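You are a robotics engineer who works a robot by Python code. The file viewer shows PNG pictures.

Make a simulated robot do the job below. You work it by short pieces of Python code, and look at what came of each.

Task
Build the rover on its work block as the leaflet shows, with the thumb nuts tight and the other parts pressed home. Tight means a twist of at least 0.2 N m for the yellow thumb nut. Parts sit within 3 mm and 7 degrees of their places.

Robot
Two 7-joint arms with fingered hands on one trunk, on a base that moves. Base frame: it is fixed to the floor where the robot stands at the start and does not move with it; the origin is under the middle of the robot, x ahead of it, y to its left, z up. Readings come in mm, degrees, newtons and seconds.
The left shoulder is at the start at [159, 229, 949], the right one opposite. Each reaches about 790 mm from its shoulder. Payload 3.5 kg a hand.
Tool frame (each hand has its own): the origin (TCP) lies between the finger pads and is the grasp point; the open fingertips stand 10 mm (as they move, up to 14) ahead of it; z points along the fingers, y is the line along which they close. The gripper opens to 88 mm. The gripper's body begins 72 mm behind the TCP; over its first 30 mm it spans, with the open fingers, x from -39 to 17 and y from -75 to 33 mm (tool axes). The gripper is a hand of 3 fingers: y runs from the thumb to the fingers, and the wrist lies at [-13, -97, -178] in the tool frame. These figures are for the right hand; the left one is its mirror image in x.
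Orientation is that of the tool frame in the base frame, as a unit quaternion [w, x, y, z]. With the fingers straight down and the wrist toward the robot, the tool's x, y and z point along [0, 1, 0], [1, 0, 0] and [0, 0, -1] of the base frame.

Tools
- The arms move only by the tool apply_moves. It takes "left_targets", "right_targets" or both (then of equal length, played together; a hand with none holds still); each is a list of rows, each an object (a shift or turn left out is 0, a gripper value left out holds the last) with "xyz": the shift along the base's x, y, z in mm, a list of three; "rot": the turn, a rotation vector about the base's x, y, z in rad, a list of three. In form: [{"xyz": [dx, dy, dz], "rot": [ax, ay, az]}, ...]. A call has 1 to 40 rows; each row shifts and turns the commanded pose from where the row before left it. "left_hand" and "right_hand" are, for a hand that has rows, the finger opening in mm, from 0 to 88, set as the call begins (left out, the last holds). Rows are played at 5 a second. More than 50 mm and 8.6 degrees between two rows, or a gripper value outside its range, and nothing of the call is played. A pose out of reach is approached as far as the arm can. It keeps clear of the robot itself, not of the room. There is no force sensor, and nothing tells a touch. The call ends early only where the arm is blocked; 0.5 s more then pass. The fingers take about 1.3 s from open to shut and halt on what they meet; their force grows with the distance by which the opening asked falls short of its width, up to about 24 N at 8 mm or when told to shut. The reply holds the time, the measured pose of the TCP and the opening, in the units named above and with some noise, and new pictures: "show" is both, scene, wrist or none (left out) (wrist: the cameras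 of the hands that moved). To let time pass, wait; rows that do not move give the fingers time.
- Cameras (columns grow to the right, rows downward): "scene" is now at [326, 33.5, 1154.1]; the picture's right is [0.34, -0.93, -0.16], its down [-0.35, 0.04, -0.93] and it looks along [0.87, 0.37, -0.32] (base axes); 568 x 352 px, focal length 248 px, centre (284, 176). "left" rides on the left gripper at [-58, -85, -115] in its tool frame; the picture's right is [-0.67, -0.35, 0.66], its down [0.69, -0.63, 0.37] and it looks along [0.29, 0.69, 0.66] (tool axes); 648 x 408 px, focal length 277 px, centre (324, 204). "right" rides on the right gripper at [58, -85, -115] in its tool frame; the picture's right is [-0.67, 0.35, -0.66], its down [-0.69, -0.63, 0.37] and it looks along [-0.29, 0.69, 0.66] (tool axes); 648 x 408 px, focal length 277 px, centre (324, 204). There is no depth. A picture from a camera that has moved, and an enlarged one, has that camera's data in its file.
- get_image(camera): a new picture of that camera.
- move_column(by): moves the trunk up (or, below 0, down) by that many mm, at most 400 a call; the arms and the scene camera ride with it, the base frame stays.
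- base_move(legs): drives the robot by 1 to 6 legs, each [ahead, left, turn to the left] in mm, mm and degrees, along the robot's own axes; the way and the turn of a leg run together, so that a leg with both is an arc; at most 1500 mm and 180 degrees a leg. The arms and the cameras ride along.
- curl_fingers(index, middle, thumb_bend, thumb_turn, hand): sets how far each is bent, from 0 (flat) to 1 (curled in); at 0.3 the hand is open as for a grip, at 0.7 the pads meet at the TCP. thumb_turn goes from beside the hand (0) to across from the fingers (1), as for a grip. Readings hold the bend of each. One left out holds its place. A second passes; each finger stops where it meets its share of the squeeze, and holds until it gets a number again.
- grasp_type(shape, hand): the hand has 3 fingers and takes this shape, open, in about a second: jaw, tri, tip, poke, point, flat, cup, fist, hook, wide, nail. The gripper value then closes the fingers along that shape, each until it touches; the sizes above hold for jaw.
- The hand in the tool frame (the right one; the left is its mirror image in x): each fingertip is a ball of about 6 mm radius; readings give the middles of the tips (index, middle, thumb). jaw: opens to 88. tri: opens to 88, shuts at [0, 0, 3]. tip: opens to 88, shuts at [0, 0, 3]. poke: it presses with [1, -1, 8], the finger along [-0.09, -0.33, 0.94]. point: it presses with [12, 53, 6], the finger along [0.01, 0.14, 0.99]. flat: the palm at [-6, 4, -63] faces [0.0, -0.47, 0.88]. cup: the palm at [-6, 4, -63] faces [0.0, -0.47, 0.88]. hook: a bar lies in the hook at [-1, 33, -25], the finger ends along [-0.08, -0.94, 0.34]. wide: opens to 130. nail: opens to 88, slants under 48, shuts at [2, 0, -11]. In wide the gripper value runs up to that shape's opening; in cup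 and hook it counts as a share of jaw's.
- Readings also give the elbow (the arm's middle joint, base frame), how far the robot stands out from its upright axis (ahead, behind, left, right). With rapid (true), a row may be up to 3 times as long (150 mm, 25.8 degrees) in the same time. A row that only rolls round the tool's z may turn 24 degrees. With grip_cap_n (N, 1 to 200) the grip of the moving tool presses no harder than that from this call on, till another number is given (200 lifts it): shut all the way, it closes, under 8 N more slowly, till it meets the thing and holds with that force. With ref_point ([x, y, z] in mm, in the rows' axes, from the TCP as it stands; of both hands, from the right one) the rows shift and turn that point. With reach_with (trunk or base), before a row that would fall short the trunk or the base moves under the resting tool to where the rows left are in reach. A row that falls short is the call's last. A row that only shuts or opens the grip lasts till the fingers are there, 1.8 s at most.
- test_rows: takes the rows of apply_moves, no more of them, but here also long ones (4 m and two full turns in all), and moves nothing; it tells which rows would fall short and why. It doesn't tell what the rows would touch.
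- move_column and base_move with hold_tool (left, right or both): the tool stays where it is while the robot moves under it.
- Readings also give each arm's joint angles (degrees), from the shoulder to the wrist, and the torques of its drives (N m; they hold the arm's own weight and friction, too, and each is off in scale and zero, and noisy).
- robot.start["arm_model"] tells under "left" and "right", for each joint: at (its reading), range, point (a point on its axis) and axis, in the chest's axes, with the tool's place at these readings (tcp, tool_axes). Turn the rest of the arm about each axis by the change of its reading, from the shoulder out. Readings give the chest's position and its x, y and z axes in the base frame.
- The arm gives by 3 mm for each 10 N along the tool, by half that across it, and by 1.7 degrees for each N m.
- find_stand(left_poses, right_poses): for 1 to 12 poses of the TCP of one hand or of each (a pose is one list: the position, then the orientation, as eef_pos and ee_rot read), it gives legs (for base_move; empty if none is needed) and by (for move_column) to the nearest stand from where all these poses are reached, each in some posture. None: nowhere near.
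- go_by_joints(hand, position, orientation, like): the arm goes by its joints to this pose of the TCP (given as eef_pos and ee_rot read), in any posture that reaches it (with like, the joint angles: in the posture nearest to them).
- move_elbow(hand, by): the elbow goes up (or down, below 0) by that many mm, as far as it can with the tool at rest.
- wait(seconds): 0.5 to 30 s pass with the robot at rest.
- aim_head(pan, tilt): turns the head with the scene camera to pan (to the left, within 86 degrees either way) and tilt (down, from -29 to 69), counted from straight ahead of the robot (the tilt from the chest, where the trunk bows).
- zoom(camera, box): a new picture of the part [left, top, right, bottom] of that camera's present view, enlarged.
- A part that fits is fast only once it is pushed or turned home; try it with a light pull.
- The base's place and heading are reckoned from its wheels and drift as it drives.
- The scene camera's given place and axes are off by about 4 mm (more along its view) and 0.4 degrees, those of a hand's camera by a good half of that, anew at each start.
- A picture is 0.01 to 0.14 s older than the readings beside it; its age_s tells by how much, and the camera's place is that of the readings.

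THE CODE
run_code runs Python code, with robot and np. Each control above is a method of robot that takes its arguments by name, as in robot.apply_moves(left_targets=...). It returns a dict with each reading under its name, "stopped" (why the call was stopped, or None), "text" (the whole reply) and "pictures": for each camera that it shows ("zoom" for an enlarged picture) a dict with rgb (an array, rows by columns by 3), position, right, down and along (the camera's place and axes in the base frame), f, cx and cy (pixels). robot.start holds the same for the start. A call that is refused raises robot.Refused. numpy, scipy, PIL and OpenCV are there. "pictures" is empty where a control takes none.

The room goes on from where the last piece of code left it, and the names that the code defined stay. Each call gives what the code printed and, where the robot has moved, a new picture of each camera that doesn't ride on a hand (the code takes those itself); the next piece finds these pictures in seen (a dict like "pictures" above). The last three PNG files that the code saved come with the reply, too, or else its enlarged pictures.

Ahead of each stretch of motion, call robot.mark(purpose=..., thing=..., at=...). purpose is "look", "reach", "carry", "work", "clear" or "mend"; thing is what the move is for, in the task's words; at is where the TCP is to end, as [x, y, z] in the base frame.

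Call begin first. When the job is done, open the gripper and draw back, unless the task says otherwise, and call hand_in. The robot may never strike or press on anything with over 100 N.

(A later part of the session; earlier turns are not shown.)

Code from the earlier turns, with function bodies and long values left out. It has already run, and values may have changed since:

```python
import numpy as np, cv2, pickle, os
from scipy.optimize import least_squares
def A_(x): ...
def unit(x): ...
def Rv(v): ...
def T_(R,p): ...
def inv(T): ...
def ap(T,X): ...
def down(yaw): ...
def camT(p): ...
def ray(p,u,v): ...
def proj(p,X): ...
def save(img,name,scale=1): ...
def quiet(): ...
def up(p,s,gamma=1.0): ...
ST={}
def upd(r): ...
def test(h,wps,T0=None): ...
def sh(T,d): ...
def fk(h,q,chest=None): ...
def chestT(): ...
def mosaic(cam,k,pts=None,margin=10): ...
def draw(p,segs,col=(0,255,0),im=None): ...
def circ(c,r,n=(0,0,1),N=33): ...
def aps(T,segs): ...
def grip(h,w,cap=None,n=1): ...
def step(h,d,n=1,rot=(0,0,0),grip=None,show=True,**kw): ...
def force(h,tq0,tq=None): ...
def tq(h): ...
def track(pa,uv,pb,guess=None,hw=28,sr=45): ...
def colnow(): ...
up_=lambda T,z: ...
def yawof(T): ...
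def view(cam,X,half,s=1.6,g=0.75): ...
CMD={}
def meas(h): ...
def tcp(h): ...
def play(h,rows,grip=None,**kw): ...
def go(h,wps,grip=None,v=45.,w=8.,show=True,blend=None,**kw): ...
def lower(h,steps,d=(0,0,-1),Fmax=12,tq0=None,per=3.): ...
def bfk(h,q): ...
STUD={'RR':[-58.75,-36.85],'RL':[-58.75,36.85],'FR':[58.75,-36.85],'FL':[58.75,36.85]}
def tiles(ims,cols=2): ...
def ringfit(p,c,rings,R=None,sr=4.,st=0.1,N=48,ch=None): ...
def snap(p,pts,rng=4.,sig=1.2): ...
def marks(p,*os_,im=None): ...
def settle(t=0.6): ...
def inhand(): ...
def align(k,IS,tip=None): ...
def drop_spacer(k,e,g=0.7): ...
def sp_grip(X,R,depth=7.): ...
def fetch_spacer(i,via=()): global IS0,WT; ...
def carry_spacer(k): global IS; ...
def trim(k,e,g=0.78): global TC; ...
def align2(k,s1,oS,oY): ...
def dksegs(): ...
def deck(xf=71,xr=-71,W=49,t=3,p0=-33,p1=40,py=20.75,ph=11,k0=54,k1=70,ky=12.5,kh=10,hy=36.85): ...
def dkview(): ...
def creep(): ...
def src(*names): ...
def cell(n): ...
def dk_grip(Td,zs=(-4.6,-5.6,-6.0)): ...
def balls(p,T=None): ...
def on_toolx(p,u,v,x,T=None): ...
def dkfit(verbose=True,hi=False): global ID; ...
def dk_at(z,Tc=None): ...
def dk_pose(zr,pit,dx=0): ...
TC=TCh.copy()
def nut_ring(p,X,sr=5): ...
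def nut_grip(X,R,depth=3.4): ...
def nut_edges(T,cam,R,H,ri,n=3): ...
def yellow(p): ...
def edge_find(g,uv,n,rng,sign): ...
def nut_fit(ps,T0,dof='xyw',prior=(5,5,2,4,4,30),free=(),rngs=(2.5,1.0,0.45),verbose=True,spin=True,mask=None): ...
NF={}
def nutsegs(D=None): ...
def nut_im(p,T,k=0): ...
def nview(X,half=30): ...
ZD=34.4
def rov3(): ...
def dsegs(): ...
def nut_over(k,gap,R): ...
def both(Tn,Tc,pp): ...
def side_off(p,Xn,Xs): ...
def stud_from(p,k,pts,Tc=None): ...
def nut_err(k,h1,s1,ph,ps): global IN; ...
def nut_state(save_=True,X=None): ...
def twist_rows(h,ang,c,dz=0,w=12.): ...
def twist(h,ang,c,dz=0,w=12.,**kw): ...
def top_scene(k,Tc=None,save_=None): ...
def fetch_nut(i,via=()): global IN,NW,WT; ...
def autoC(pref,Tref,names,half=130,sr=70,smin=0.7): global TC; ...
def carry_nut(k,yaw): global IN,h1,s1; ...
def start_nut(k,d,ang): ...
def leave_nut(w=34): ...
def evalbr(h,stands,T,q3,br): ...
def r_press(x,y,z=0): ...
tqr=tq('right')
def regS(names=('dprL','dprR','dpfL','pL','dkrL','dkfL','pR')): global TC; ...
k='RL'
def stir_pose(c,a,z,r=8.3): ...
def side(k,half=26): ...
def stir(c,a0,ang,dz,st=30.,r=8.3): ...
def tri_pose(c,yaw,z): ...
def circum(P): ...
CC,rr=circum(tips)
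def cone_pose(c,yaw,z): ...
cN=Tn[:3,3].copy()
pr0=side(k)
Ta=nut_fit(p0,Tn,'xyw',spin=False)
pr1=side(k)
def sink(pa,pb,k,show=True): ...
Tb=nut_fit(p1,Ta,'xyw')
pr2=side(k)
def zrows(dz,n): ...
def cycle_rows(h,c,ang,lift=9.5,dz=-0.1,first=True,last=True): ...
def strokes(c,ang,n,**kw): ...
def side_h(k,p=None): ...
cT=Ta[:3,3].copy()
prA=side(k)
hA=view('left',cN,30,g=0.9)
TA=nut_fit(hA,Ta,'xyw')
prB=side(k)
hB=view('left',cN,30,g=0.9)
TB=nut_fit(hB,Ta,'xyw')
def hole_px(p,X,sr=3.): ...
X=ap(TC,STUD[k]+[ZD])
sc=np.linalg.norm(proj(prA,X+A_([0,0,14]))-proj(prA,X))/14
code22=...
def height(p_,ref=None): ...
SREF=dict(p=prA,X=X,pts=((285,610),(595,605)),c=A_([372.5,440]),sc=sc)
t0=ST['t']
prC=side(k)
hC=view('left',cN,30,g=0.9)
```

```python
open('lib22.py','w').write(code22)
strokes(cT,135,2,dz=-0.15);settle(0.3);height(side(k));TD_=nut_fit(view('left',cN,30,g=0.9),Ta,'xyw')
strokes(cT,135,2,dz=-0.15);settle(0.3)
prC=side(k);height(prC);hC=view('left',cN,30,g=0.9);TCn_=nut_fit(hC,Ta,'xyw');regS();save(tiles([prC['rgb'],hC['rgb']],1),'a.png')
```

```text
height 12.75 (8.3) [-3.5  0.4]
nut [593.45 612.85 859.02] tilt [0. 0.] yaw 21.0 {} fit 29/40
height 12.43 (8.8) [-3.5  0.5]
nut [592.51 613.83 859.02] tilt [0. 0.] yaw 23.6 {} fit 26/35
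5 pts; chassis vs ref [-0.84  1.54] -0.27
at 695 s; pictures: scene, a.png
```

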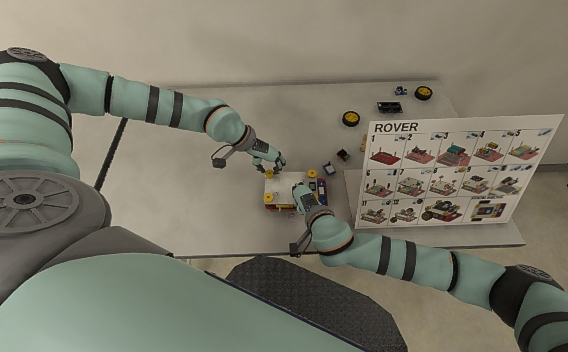

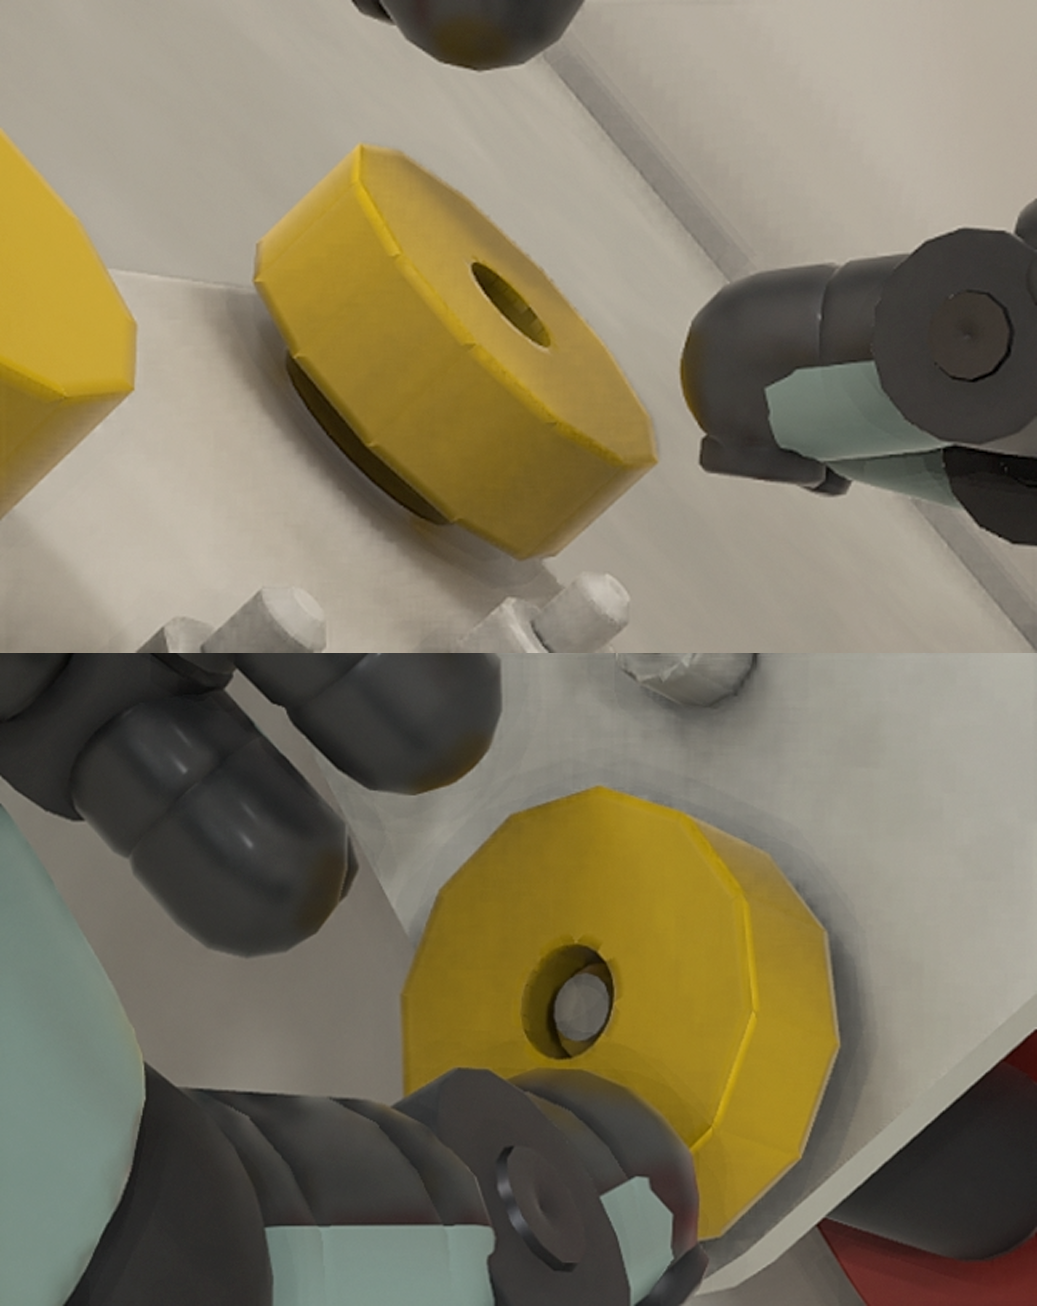

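```python
def nut_ang(X,T=None):
    p=view('left',X,30,g=0.9);c0,s_=nut_ring(p,X,4);T=nut_fit(p,T_(np.eye(3),c0),'xyw');return T,p
cN[2]=856.8;Tq_,p=nut_ang(cN);print('off centre',(Tq_[:3,3]-ap(tcp('left'),CC))[:2])
step('left',[0,0,-1.0],1,show=False)
for i in range(2):
    strokes(cT,135,1,dz=0);settle(0.3);prC=side(k);height(prC);Tq_,p=nut_ang(cN)
save(tiles([prC['rgb'],p['rgb']],1),'a.png');regS();
```

```text
nut [593.54 612.31 856.8 ] tilt [0. 0.] yaw 20.6 {} fit 37/42
off centre [-1.07  1.83]
height 12.31 (8.6) [0.8 2.5]
nut [594.14 611.92 856.8 ] tilt [0. 0.] yaw 0.5 {} fit 32/42
height 12.18 (8.6) [0.5 3.5]
nut [594.12 612.38 856.8 ] tilt [0. 0.] yaw 0.1 {} fit 30/42
4 pts; chassis vs ref [-0.77  1.93] -0.56
at 704 s; pictures: scene, a.png
```

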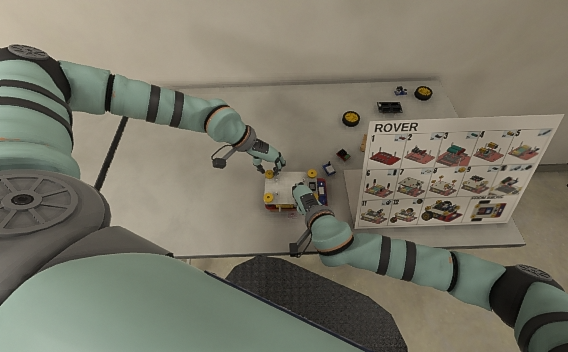

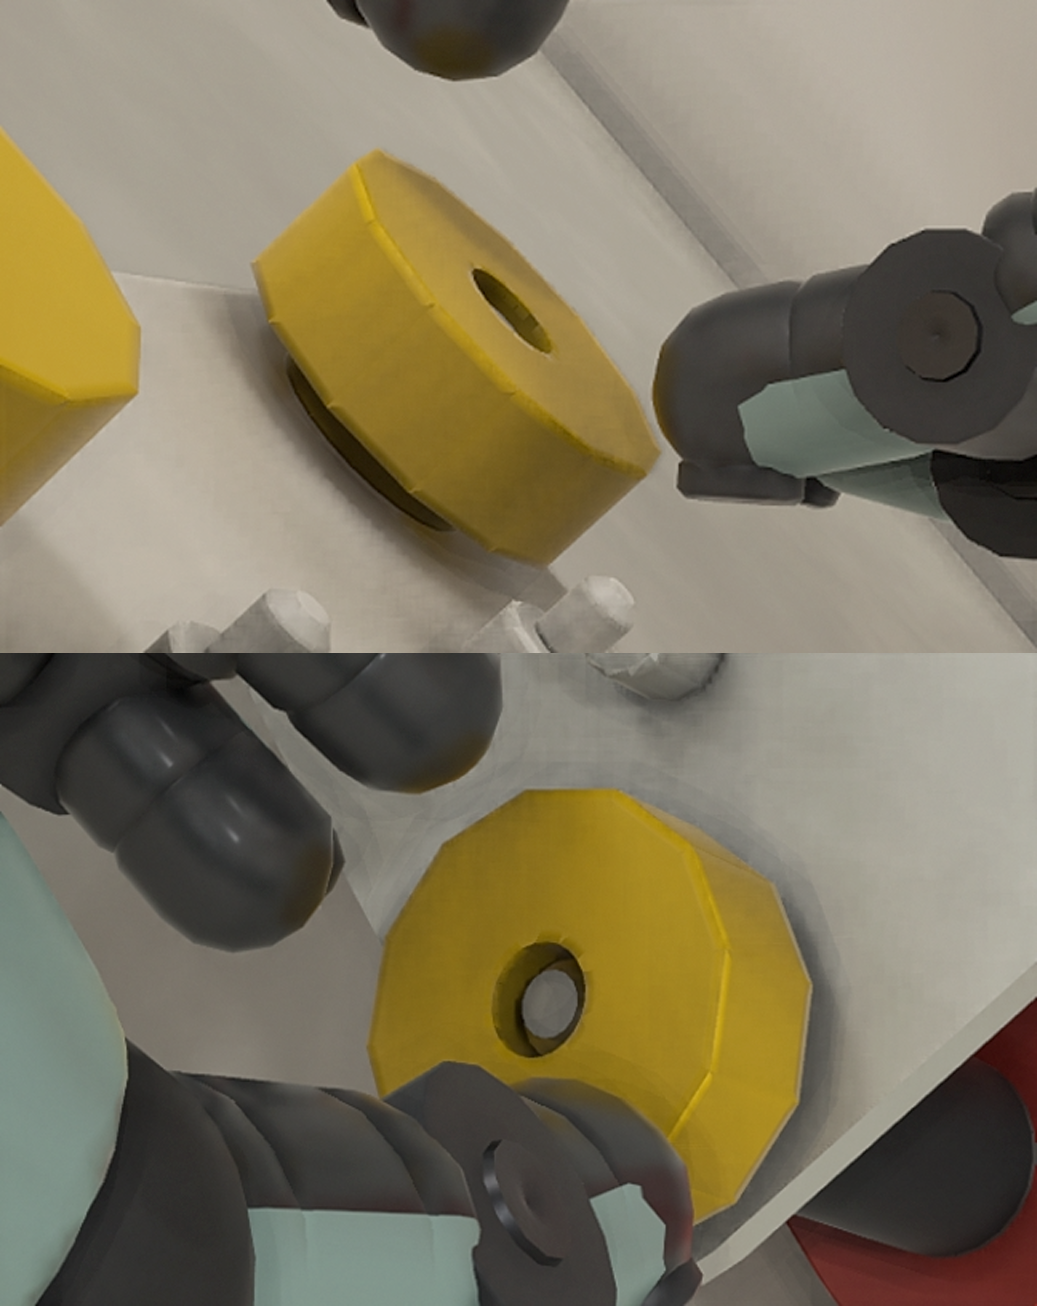

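```python
lower('right',[1.5],tq0=tqr)
cN=Tq_[:3,3].copy();cN[2]=TC[2,3]+46.2-0.2;cN[:2]=[594.3,611.0];yw=-176
T0_=tcp('left');Tg=nut_grip(cN,down(yw),3.3);print(Tg[2,3]-T0_[2,3])
test('left',[up_(Tg,14),Tg,T_(down(-240),Tg[:3,3])])
play('left',twist_rows('left',yw+90,T0_[:3,3],2,23),grip=33);go('left',[(up_(Tg,11),5)],show=False);settle(0.3)
p=view('left',cN,30,g=0.9);c0,s_=nut_ring(p,cN,4);T=nut_fit(p,T_(np.eye(3),c0),'xyzw',prior=(5,5,1,4,4,30));print(T[:3,3]-cN);cN=T[:3,3].copy()
Tg=nut_grip(cN,down(yw),3.3);go('left',[(up_(Tg,8),4),(Tg,4)],show=False);settle(0.3)
p=view('left',cN,30,g=0.9);T=nut_fit(p,T,'xyzw',prior=(5,5,1,4,4,30),spin=False);print('in tool',ap(inv(tcp('left')),T[:3,3]));save(tiles([nut_im(p,T),side(k,34)['rgb']],1),'a.png')
```

```text
cmd 1.5 lag 4.9 F [  1.7   1.3 -11.2] w 0.2
-13.946342260176607
every row is in reach
left fingertips at the last pose, as now bent (base frame): [[588.0, 629.0, 852.0], [576.0, 622.0, 853.0], [600.0, 598.0, 853.0]]
nut [595.   610.55 854.66] tilt [0. 0.] yaw 4.3 {} fit 38/44
[ 0.7  -0.45 -1.01]
nut [594.7  610.94 854.47] tilt [0. 0.] yaw 4.1 {} fit 34/46
in tool [ 0.59  0.27 -0.41]
at 708 s; pictures: scene, a.png
```

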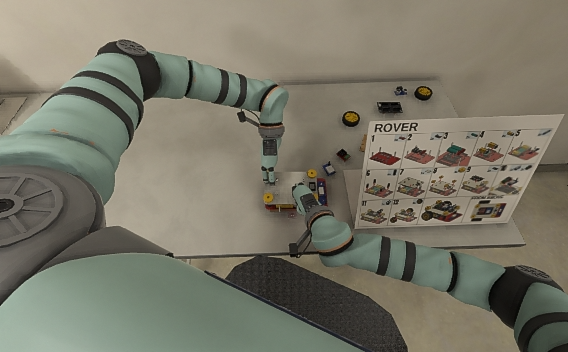

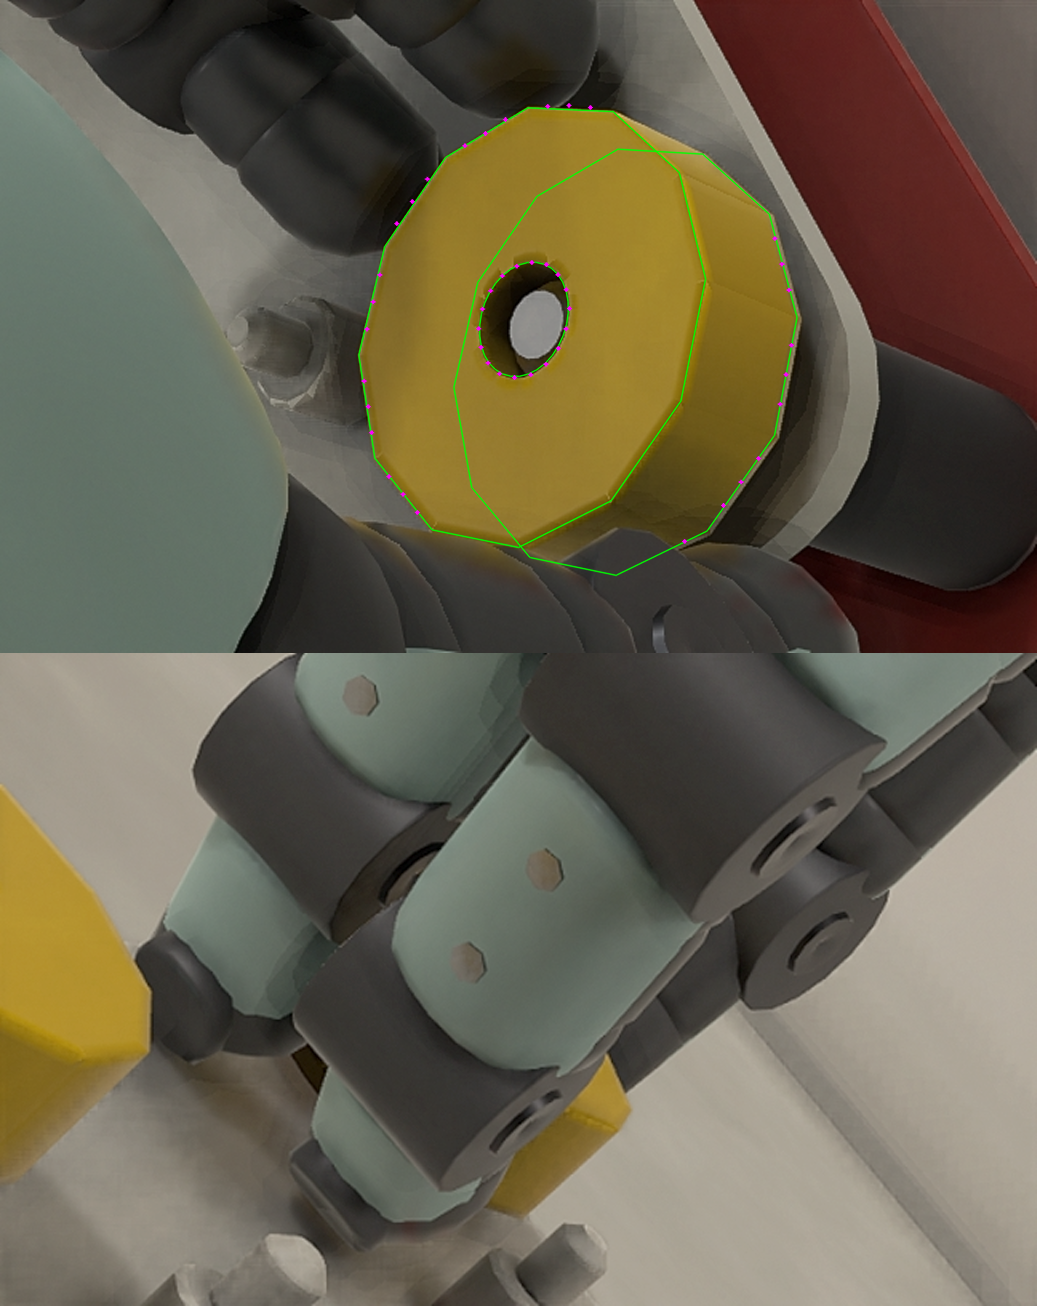

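```python
def wrench(h,d):
    q=A_(ST[h+'_joint angles']);F,P=fk(h,q);R,t,Pp,Ax=bfk(h,q[None]);C=chestT();Ax=Ax[0]@C[:3,:3].T;J=np.c_[np.cross(Ax,(F[:3,3]-P)/1000),Ax];W=np.diag([1,1,1.5,1.5,5,5,5.])
    return np.linalg.lstsq(W@J,W@d,rcond=None)[0]
def nut_track(T,half=30):
    p=view('left',T[:3,3],half,g=0.9);c0,s_=nut_ring(p,T[:3,3],3);Tn=nut_fit(p,T_(np.eye(3),c0),'xyw',verbose=False);return Tn,p
def tighten(T,steps,w=7):
    t0=tq('left');y0=yawof(T);tot=0;hand=0
    for a in steps:
        twist('left',-a,T[:3,3],w=w);settle(0.3);Tn,p=nut_track(T);dy=(y0-yawof(Tn)+4)%30-4
        if a>26: dy+=30*np.floor((a+3-dy)/30)
        y0=yawof(Tn);tot+=dy;hand+=a
        print('hand %.0f nut %.1f (step %.1f) fit %d'%(hand,tot,dy,NF['score']),'shift',(Tn[:2,3]-T[:2,3]).round(1),'tips',ST['left_fingertips'],'Mz %.2f'%wrench('left',tq('left')-t0)[5],'tq',(tq('left')-t0)[4:].round(2))
        if dy<0.25*a: break
    return Tn,p
grip('left',0,200);upd(robot.wait(seconds=0.5));print(ST['left_fingertips']);T,p=nut_track(T);print(T[:3,3],yawof(T)%30)
Tn,p=tighten(T,[20,20,22]);save(nut_im(p,Tn),'a.png');regS();
```

```text
width 18.5 tips [[-5.0, 15.4, 2.9], [8.9, 13.2, 3.0], [-0.8, -16.9, 2.8]] pos [593.1, 611.8, 853.0] None
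[[-12.4, 11.0, 3.0], [7.6, 12.7, 3.3], [4.0, -15.7, 1.5]]
[594.68 611.33 854.47] 16.35450428241983
hand 20 nut 16.2 (step 16.2) fit 15 shift [ 0.2 -1.3] tips [[-0.8, 14.4, 3.3], [10.3, 11.1, 2.6], [-8.5, -13.5, 2.2]] Mz -0.37 tq [ 0.13 -0.3  -0.06]
hand 40 nut 40.1 (step 23.9) fit 29 shift [-2.5 -3.9] tips [[-5.7, 11.4, 3.4], [9.0, 15.7, 3.3], [2.2, -16.0, 2.1]] Mz -0.35 tq [ 1.42 -0.26 -0.32]
hand 62 nut 62.0 (step 21.8) fit 28 shift [-3.4 -2.3] tips [[-7.6, 10.7, 3.1], [9.0, 15.7, 3.3], [0.9, -14.7, 1.6]] Mz -0.02 tq [ 1.11  0.04 -0.21]
5 pts; chassis vs ref [-0.65  0.29] 0.23
at 714 s; pictures: scene, a.png
```

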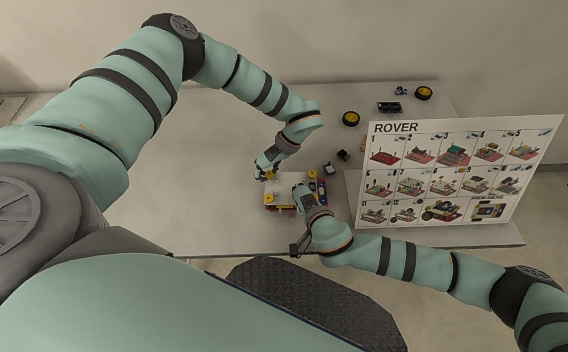

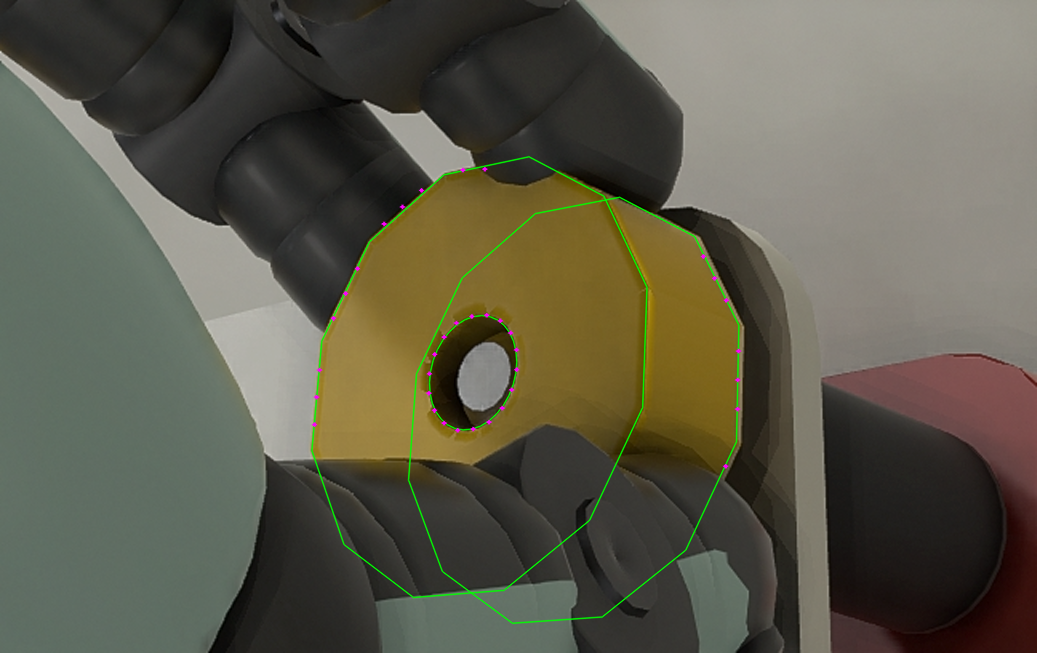

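```python
grip('left',32,12);T0_=tcp('left');go('left',[up_(T0_,12.5)],v=7,show=False)
play('left',twist_rows('left',148,tcp('left')[:3,3],0,23.5),grip=20);settle(0.3);print(ST['left_fingertips'],yawof(tcp('left'))-90);regS()
Tq_,p=nut_ang(A_([591.5,610,854.8]));height(side(k))
cN=Tq_[:3,3].copy();go('left',[cone_pose(cN,-90,9.5-0.3)],v=4,show=False);cT=cN.copy()
for i in range(2):
    strokes(cT,135,1,dz=-0.1);settle(0.3);prC=side(k);height(prC);Tq_,p=nut_ang(cN)
save(tiles([prC['rgb'],p['rgb']],1),'a.png');regS();
```

```text
width 32.2 tips [[-5.5, 21.7, 3.2], [8.4, 21.6, 4.1], [-0.1, -23.5, 2.0]] pos [591.5, 612.6, 855.5] None
[[-5.2, 15.9, 4.1], [9.1, 16.7, 3.0], [0.4, -16.4, 2.9]] -90.00000000000004
6 pts; chassis vs ref [-0.83  0.5 ] 0.14
nut [594.35 610.11 854.8 ] tilt [0. 0.] yaw 14.7 {} fit 34/45
height 11.82 (8.0) [-13.4  15.5]
height 11.61 (7.8) [-14.3  15.5]
nut [594.1  610.56 854.8 ] tilt [0. 0.] yaw 4.1 {} fit 33/45
height 11.53 (7.6) [-10.1  15.5]
nut [594.93 610.8  854.8 ] tilt [0. 0.] yaw 28.0 {} fit 36/42
6 pts; chassis vs ref [-1.04  0.58] 0.21
at 727 s; pictures: scene, a.png
```

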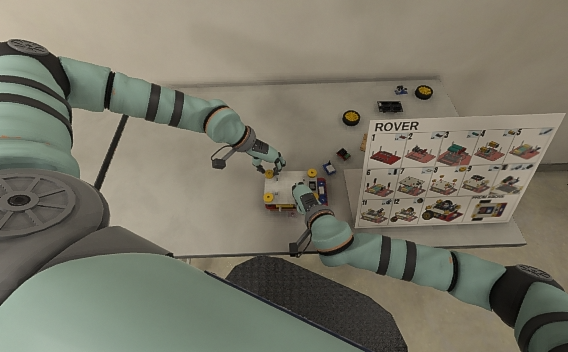

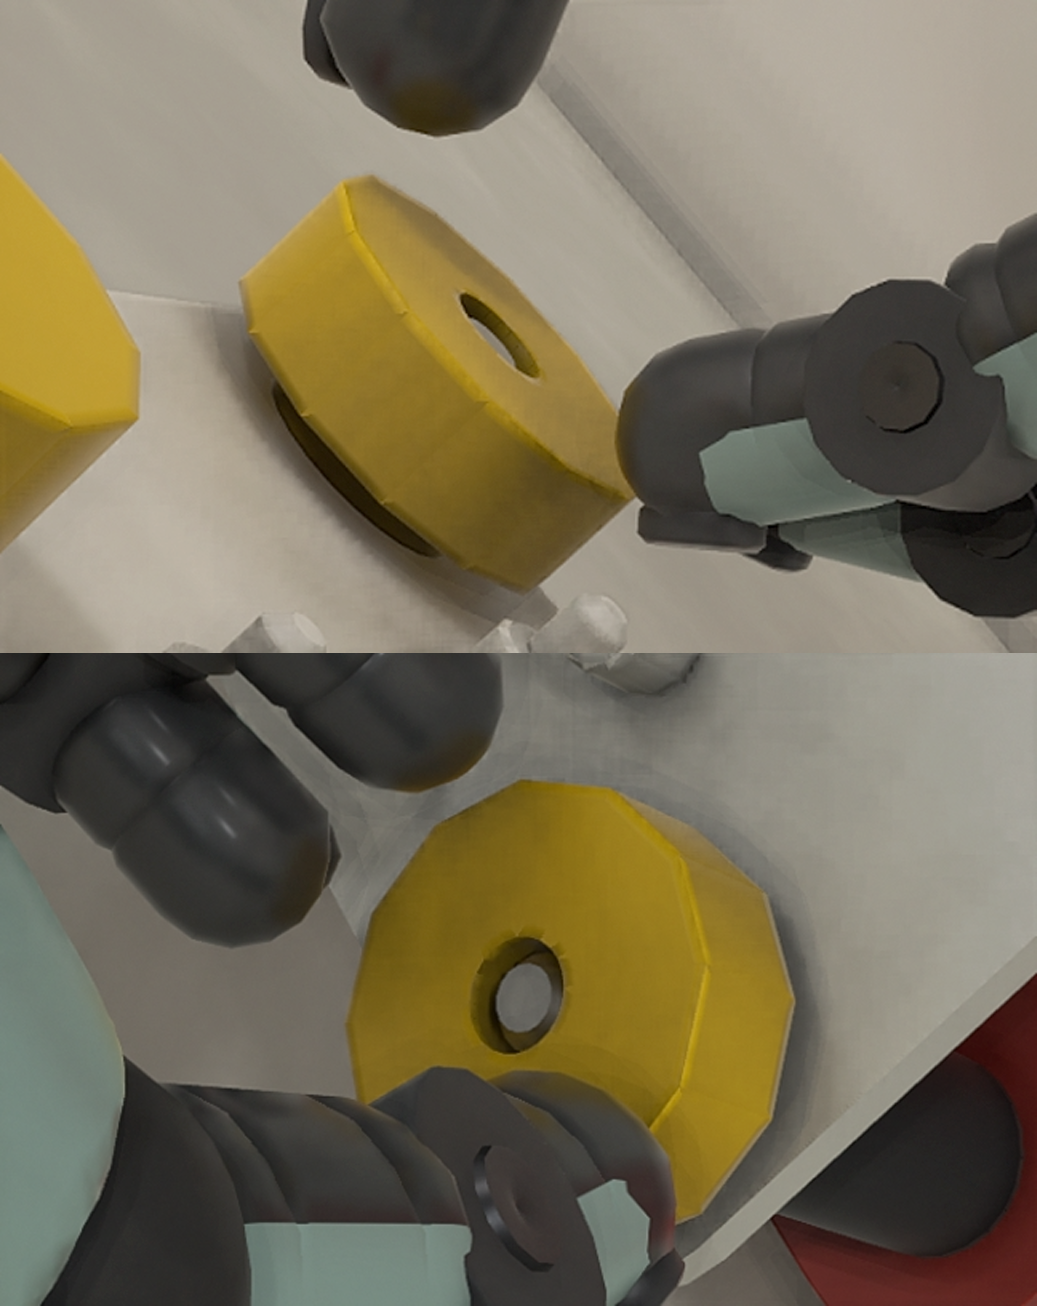

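```python
def grip_nut(cN,yw,cap=12,depth=3.3,op=33):
    T0_=tcp('left');a=(yw-(yawof(T0_)-90)+180)%360-180;Tg=nut_grip(cN,down(yw),depth)
    rows=twist_rows('left',a,T0_[:3,3],0,23) if abs(a)>1 else [{'xyz':[0,0,0]}]
    d=up_(Tg,11.5)[:3,3]-T0_[:3,3];rows=[dict(r_,xyz=[float(x) for x in A_(r_['xyz'])+d/len(rows)]) for r_ in rows];play('left',rows,grip=op,grip_cap_n=cap);settle(0.3)
    p=view('left',cN,30,g=0.9);c0,s_=nut_ring(p,cN,4);T=nut_fit(p,T_(np.eye(3),c0),'xyzw',prior=(5,5,.7,4,4,30));print(' vs guess',(T[:3,3]-cN).round(1))
    Tg=nut_grip(T[:3,3],down(yw),depth);Tg=sh(Tg,-0.5*Tg[:3,0]);go('left',[(up_(Tg,8),4),(Tg,4)],show=False);settle(0.3)
    T,p=nut_track(T);print(' in tool',ap(inv(tcp('left')),T[:3,3]).round(1),'yaw %.1f'%(yawof(T)%30));Q0=tqs('left')
    grip('left',0,cap);upd(robot.wait(seconds=0.5));T,p=nut_track(T);print(' tips',ST['left_fingertips'],'yaw %.1f'%(yawof(T)%30));return T,p
def tqs(h): return tq(h)
T,p=grip_nut(A_([594.3,610.5,854.0]),-176)
Tn,p=tighten(T,[12,12,12]);save(nut_im(p,Tn),'a.png');regS();
```

```text
nut [594.25 610.   853.07] tilt [0. 0.] yaw 28.5 {} fit 43/49
 vs guess [-0.1 -0.5 -0.9]
 in tool [ 0.9 -0.2 -0.6] yaw 28.4
width 18.7 tips [[-5.4, 13.6, 3.5], [9.6, 14.2, 3.5], [-0.7, -15.9, 2.1]] pos [591.7, 612.2, 854.0] None
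 tips [[-6.3, 13.7, 4.4], [9.6, 14.2, 3.5], [-1.1, -16.1, 1.7]] yaw 27.8
hand 12 nut 11.6 (step 11.6) fit 30 shift [-0.1 -0.1] tips [[-6.3, 13.7, 4.4], [9.6, 14.2, 3.5], [-1.1, -16.1, 1.7]] Mz -0.08 tq [-0.32 -0.22  0.05]
hand 24 nut 22.2 (step 10.5) fit 29 shift [-0.1  0.2] tips [[-6.3, 13.7, 4.4], [9.6, 14.2, 3.5], [-1.1, -16.1, 1.7]] Mz -0.09 tq [-0.41 -0.39  0.01]
hand 36 nut 35.2 (step 13.0) fit 29 shift [ 0. -0.] tips [[-6.3, 13.7, 4.4], [9.6, 14.2, 3.5], [-1.1, -16.1, 1.7]] Mz -0.21 tq [-0.03 -0.02 -0.02]
5 pts; chassis vs ref [-0.93  1.04] -0.12
at 734 s; pictures: scene, a.png
```

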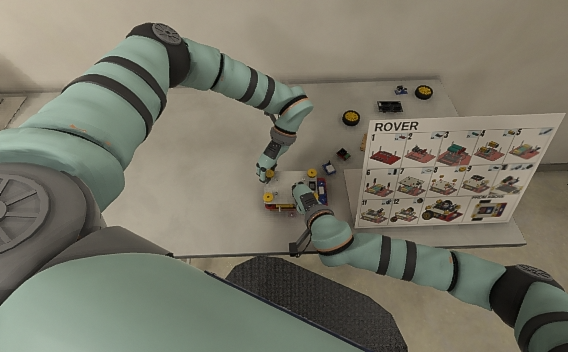

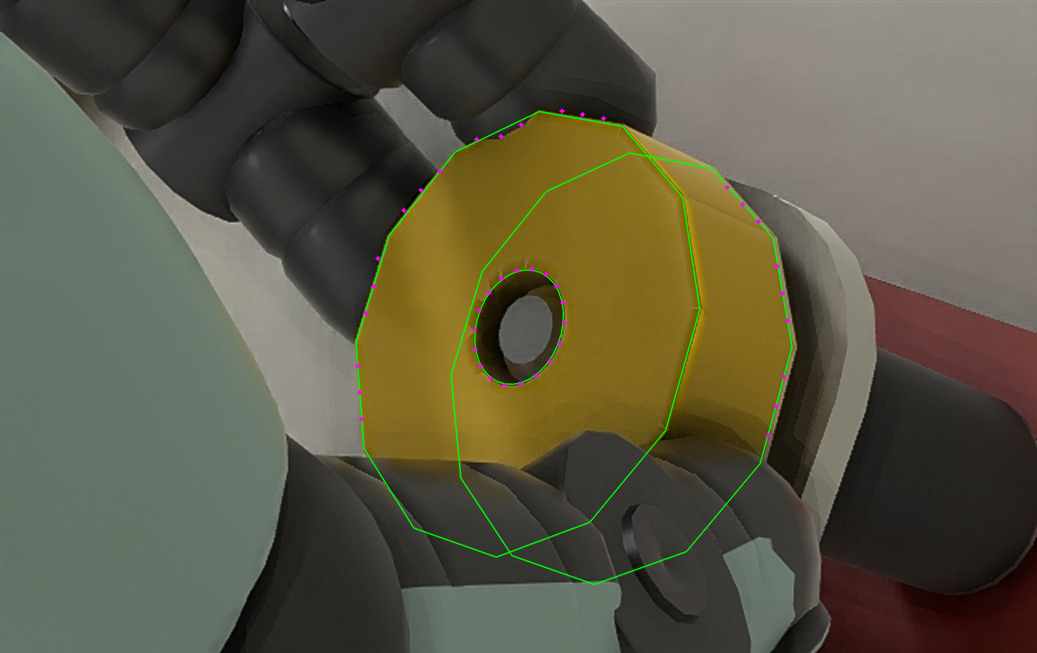

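```python
X=SREF['X'];c,v=hole_px(prA,X+A_([0,0,12]),5);o_,d_=ray(prA,*c);Xc=o_+d_*((X-o_)@d_)
Ts=nut_fit(prA,T_(np.eye(3),Xc),'xyzuvw',prior=(3,3,3,1,1,30),free=('H',),rngs=(1.5,0.7,0.35))
pts=snap(prA,[(319,345),(333,380),(355,410),(385,441),(420,474),(450,496),(470,503)],rng=5,sig=1.5)
def r_(x):
    P=proj(prA,ap(Ts,circ([0,0,-x[0]],x[1],N=721)));return [np.linalg.norm(P-A_(q),axis=1).min() for q in pts]
s=least_squares(r_,[11.5,7.5],diff_step=1e-3);print(s.x,s.fun)
o_,d_=ray(prA,372.5,440);a=Ts[:3,2];A=np.c_[d_,a];w=np.linalg.lstsq(A,Ts[:3,3]-o_,rcond=None)[0];print('top above deck',w[1])
save(marks(prA,{'a':pts},im=draw(prA,aps(Ts,nutsegs(NF['D'])+[circ([0,0,-s.x[0]],s.x[1]),circ([0,0,-w[1]],3.5)]))),'a.png')
```

```text
nut [600.05 614.39 854.06] tilt [0.4 0.3] yaw 15.5 {'H': 9.33} fit 34/42
[12.46  7.41] [0.26 0.37 0.18 0.28 0.29 0.04 0.35]
top above deck 15.033261392106503
at 734 s; pictures: a.png
```

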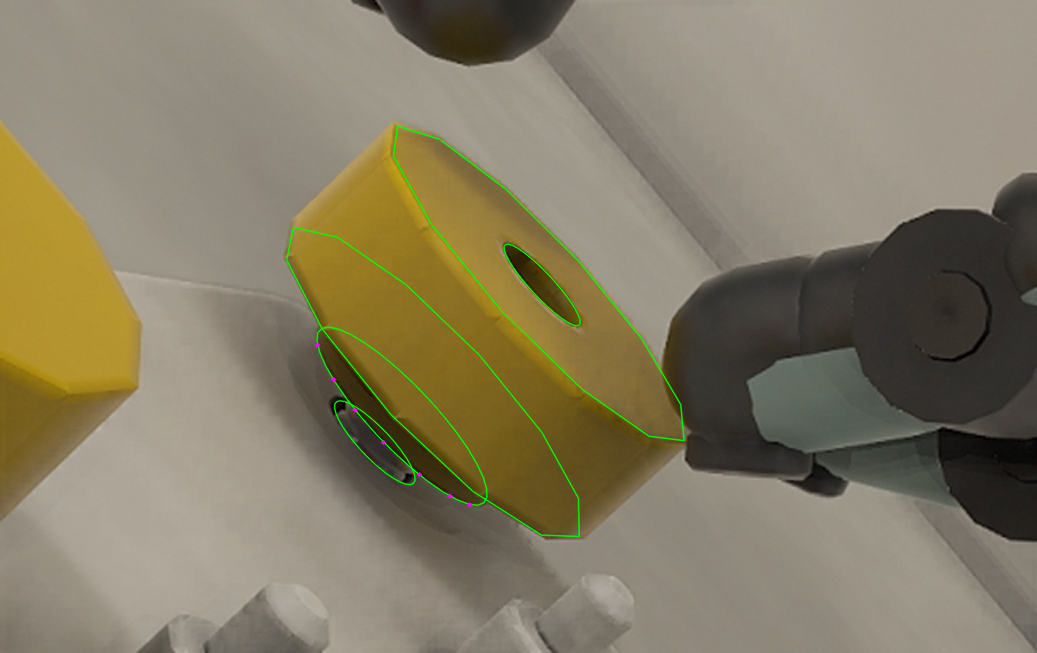

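```python
Tn,p=tighten(Tn,[14,14]);pr_=view('right',ap(TC,STUD[k]+[38]),16,g=0.55);save(tiles([nut_im(p,Tn),pr_['rgb']],1),'a.png');height(side(k));
```

```text
hand 14 nut 13.8 (step 13.8) fit 29 shift [-0.3  0.2] tips [[-6.3, 13.7, 4.4], [9.6, 14.2, 3.5], [-1.1, -16.1, 1.7]] Mz 0.04 tq [ 0.22 -0.08 -0.03]
hand 28 nut 26.1 (step 12.3) fit 29 shift [-0.4 -0. ] tips [[-6.3, 13.7, 4.4], [9.6, 14.2, 3.5], [-1.1, -16.1, 1.7]] Mz 0.04 tq [ 0.13  0.02 -0.02]
camera off its commanded pose [-0.9 -0.5  5.1] [ 0.2 -0.3  0.1]
camera off its commanded pose [-0.9 -0.5  5.1] [ 0.2 -0.3  0.1]
camera off its commanded pose [-0.9 -0.5  5.1] [ 0.2 -0.3  0.1]
camera off its commanded pose [-0.9 -0.5  5.1] [ 0.2 -0.3  0.1]
height 12.39 (7.3) [ 30.  -20.9]
at 736 s; pictures: scene, a.png
```

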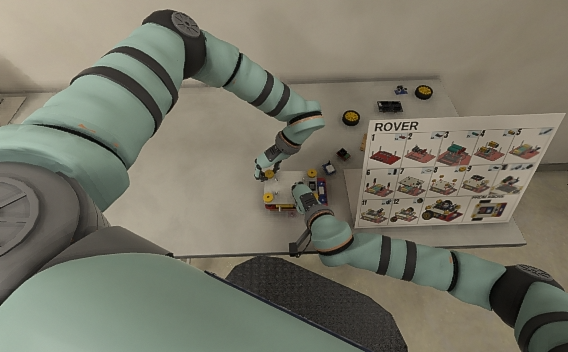

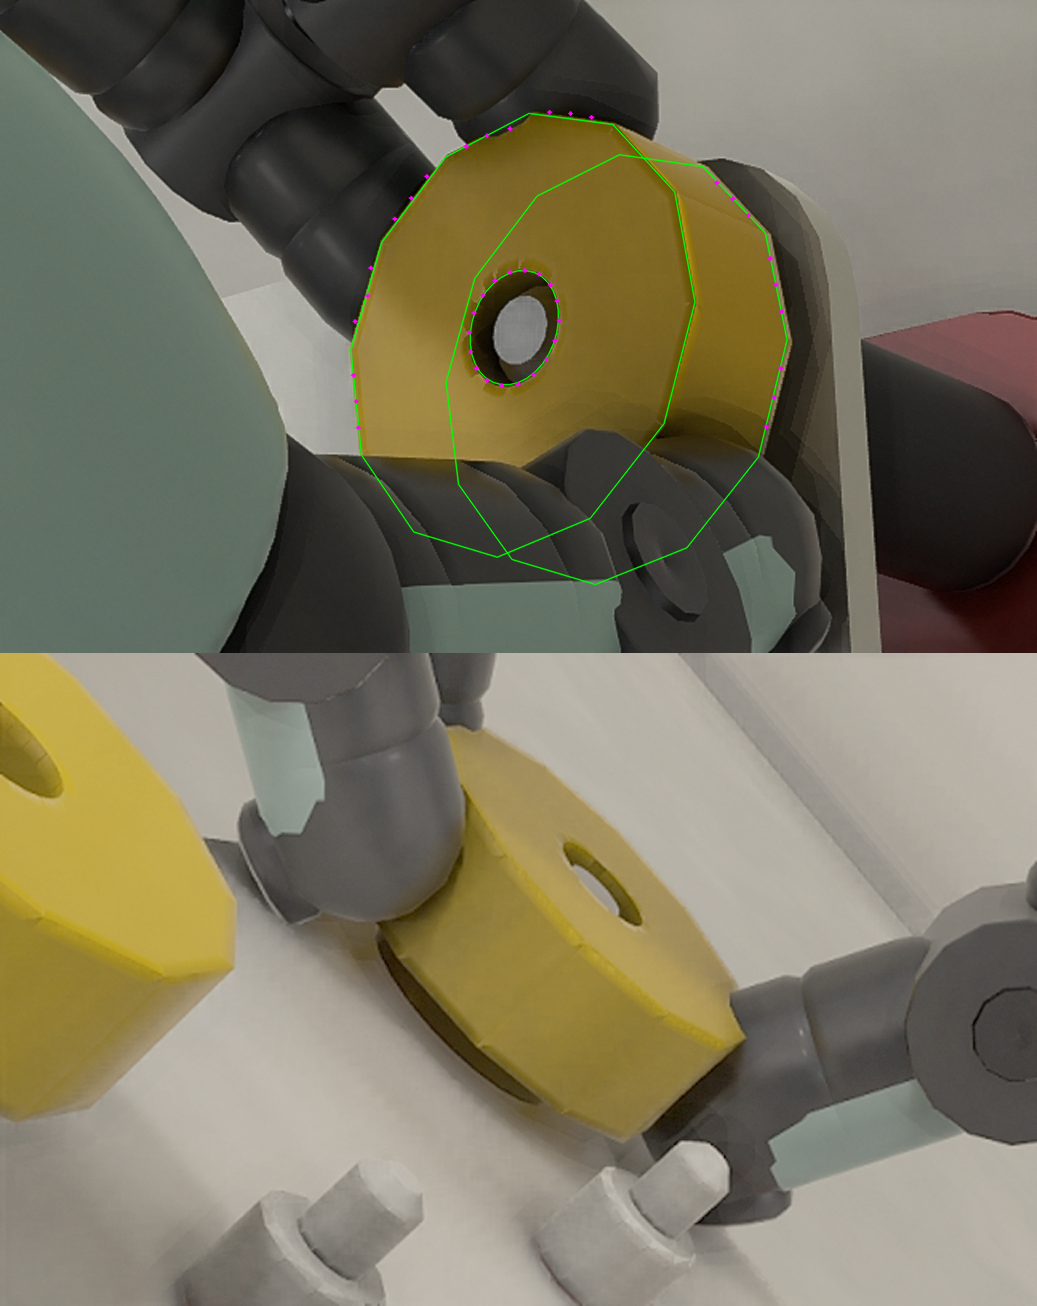

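```python
def tip_depth(p,T,d0=None):
    c,s1_=ringfit(p,T[:3,3],[(3.33,0,1)],sr=1.,st=0.04);cam=camT(p)[:3,3];v=(c-cam);tn=np.linalg.norm(v[:2])/-v[2];a=unit([v[0],v[1],0]);best=(-9,)
    g=cv2.GaussianBlur(p['rgb'][...,2].astype('float32'),(0,0),0.8);t=np.linspace(0,2*np.pi,72,endpoint=False);u=np.c_[np.cos(t),np.sin(t),0*t];n=np.cross([0,0,1],a)
    for d in np.arange(-1,5,0.04):
      for e in (-.15,0,.15):
        C=c-A_([0,0,d])+e*n;f=lambda r:cv2.remap(g,*np.moveaxis((proj(p,C+r*u)-0.5).astype('float32')[None],2,0),cv2.INTER_LINEAR)[0]
        vis=np.linalg.norm((C+2.2*u-cam)[:,:2]*((c[2]-cam[2])/(C[2]-cam[2]))+cam[:2]-c[:2],axis=1)<3.15 if d>0 else np.ones(72,bool)
        if vis.sum()<10: continue
        x=(f(1.8)-f(2.15))[vis];s=(np.sign(x)*np.sqrt(np.abs(x))).sum()/np.sqrt(vis.sum())
        if s>best[0]: best=(s,d,e,C)
    return round(best[1],2),round(float(best[0]),1),best[3],c
for nm,p_,T_p in (('A',hA,TA),('B',hB,TB),('C',hC,TCn_),('now',p,Tn)):
    c0,_=nut_ring(p_,T_p[:3,3],3);print(nm,tip_depth(p_,T_(np.eye(3),c0))[:2])
print(force('right',tqr),meas('right')[:3,3]-tcp('right')[:3,3],ST['right_fingertips'],colnow());quiet()
```

```text
A (np.float64(3.4), 30.2)
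B (np.float64(2.52), 43.0)
C (np.float64(1.2), 64.9)
now (np.float64(0.6), 85.6)
[  0.77  -0.16 -12.94] [ 0.05 -0.08  5.47] [[1.5, 2.2, 2.8], [-8.0, -3.4, -39.0], [4.8, -2.7, -35.2]] 279.0
at 736 s; pictures: q.png
```

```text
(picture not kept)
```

```python
def back_to_cone(cN,yw,z=9.2):
    grip('left',32,12);T0_=tcp('left');Te=cone_pose(cN,yw,z);go('left',[up_(T0_,Te[2,3]-T0_[2,3])],v=7,show=False)
    T0_=tcp('left');a=(yw-(yawof(T0_)-90))%360;rows=twist_rows('left',a,T0_[:3,3],0,23.5);d=Te[:3,3]-T0_[:3,3]
    play('left',[dict(r_,xyz=[float(x) for x in A_(r_['xyz'])+d/len(rows)]) for r_ in rows],grip=20);settle(0.3)
def gauge(cN):
    p=view('left',cN,24,g=0.9);c0,s_=nut_ring(p,cN,4);T=nut_fit(p,T_(np.eye(3),c0),'xyw',verbose=False);d=tip_depth(p,T)
    print('tip depth %.2f (%.0f) yaw %.1f off'%(d[0],d[1],yawof(T)%30),(T[:3,3]-ap(tcp('left'),CC))[:2].round(1),'t',ST['t']);return T,p,d[0]
cN=A_([594.3,610.4,854.3]);back_to_cone(cN,-90);T,p,dp=gauge(cN)
for i in range(3):
    strokes(cN,135,1,dz=-0.1);settle(0.3);T,p,d2=gauge(cN)
    if dp-d2<0.12: break
    dp=d2
save(tiles([p['rgb'],view('right',ap(TC,STUD[k]+[38]),16,g=0.55)['rgb']],1),'a.png')
```

```text
width 31.3 tips [[-5.2, 22.0, 3.9], [9.5, 22.5, 3.7], [-0.1, -23.6, 2.2]] pos [592.7, 611.8, 853.8] None
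tip depth 3.64 (11) yaw 20.0 off [ 5.5 -2.2] t 742.7
tip depth 3.36 (4) yaw 0.0 off [-3.5 -0.9] t 747.1
tip depth -0.60 (4) yaw 0.0 off [-3.4 -0.3] t 751.3
tip depth -0.08 (3) yaw 0.0 off [-3.8 -0.9] t 755.6
at 756 s; pictures: scene, a.png
```

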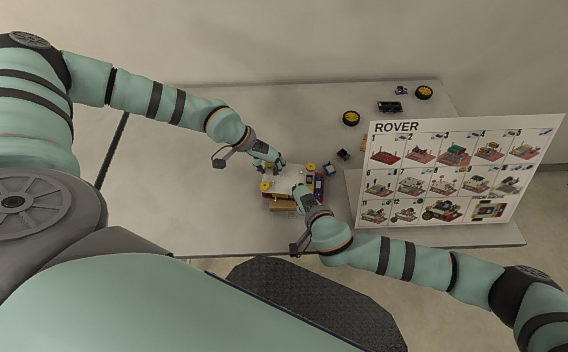

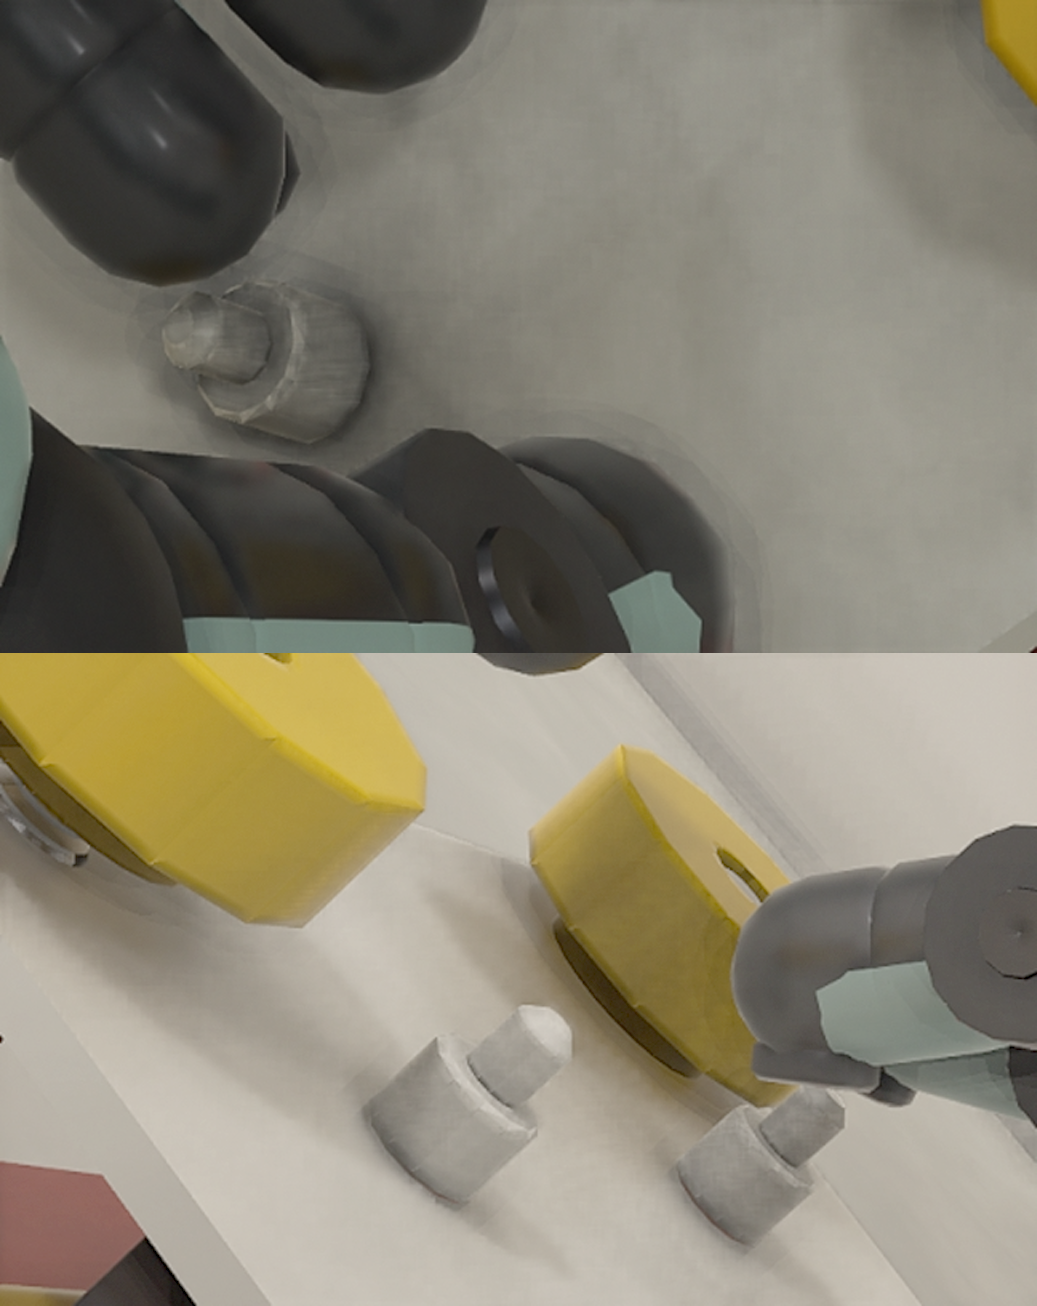

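```python
pm=view('scene',A_([575,560,830]),135);save(pm,'a.png')
save(up(mosaic('right',2),1.1,0.8),'b.png');save(up(mosaic('left',2),1.1,0.9),'c.png')
print(force('right',tqr),meas('right')[:3,3]-tcp('right')[:3,3],ST['right_fingertips'],ST['left_fingertips'],tcp('left')[:3,3],meas('left')[:3,3])
```

```text
[0.69 0.17 0.04] [ 0.06 -0.77 -0.53] [[2.3, 0.2, 2.0], [-8.2, -2.5, -40.6], [4.8, -2.7, -35.2]] [[-4.9, 15.6, 3.5], [8.8, 16.2, 2.8], [-0.3, -16.7, 2.8]] [593.52 611.24 866.5 ] [593.09 612.39 867.3 ]
at 756 s; pictures: a.png, b.png, c.png
```

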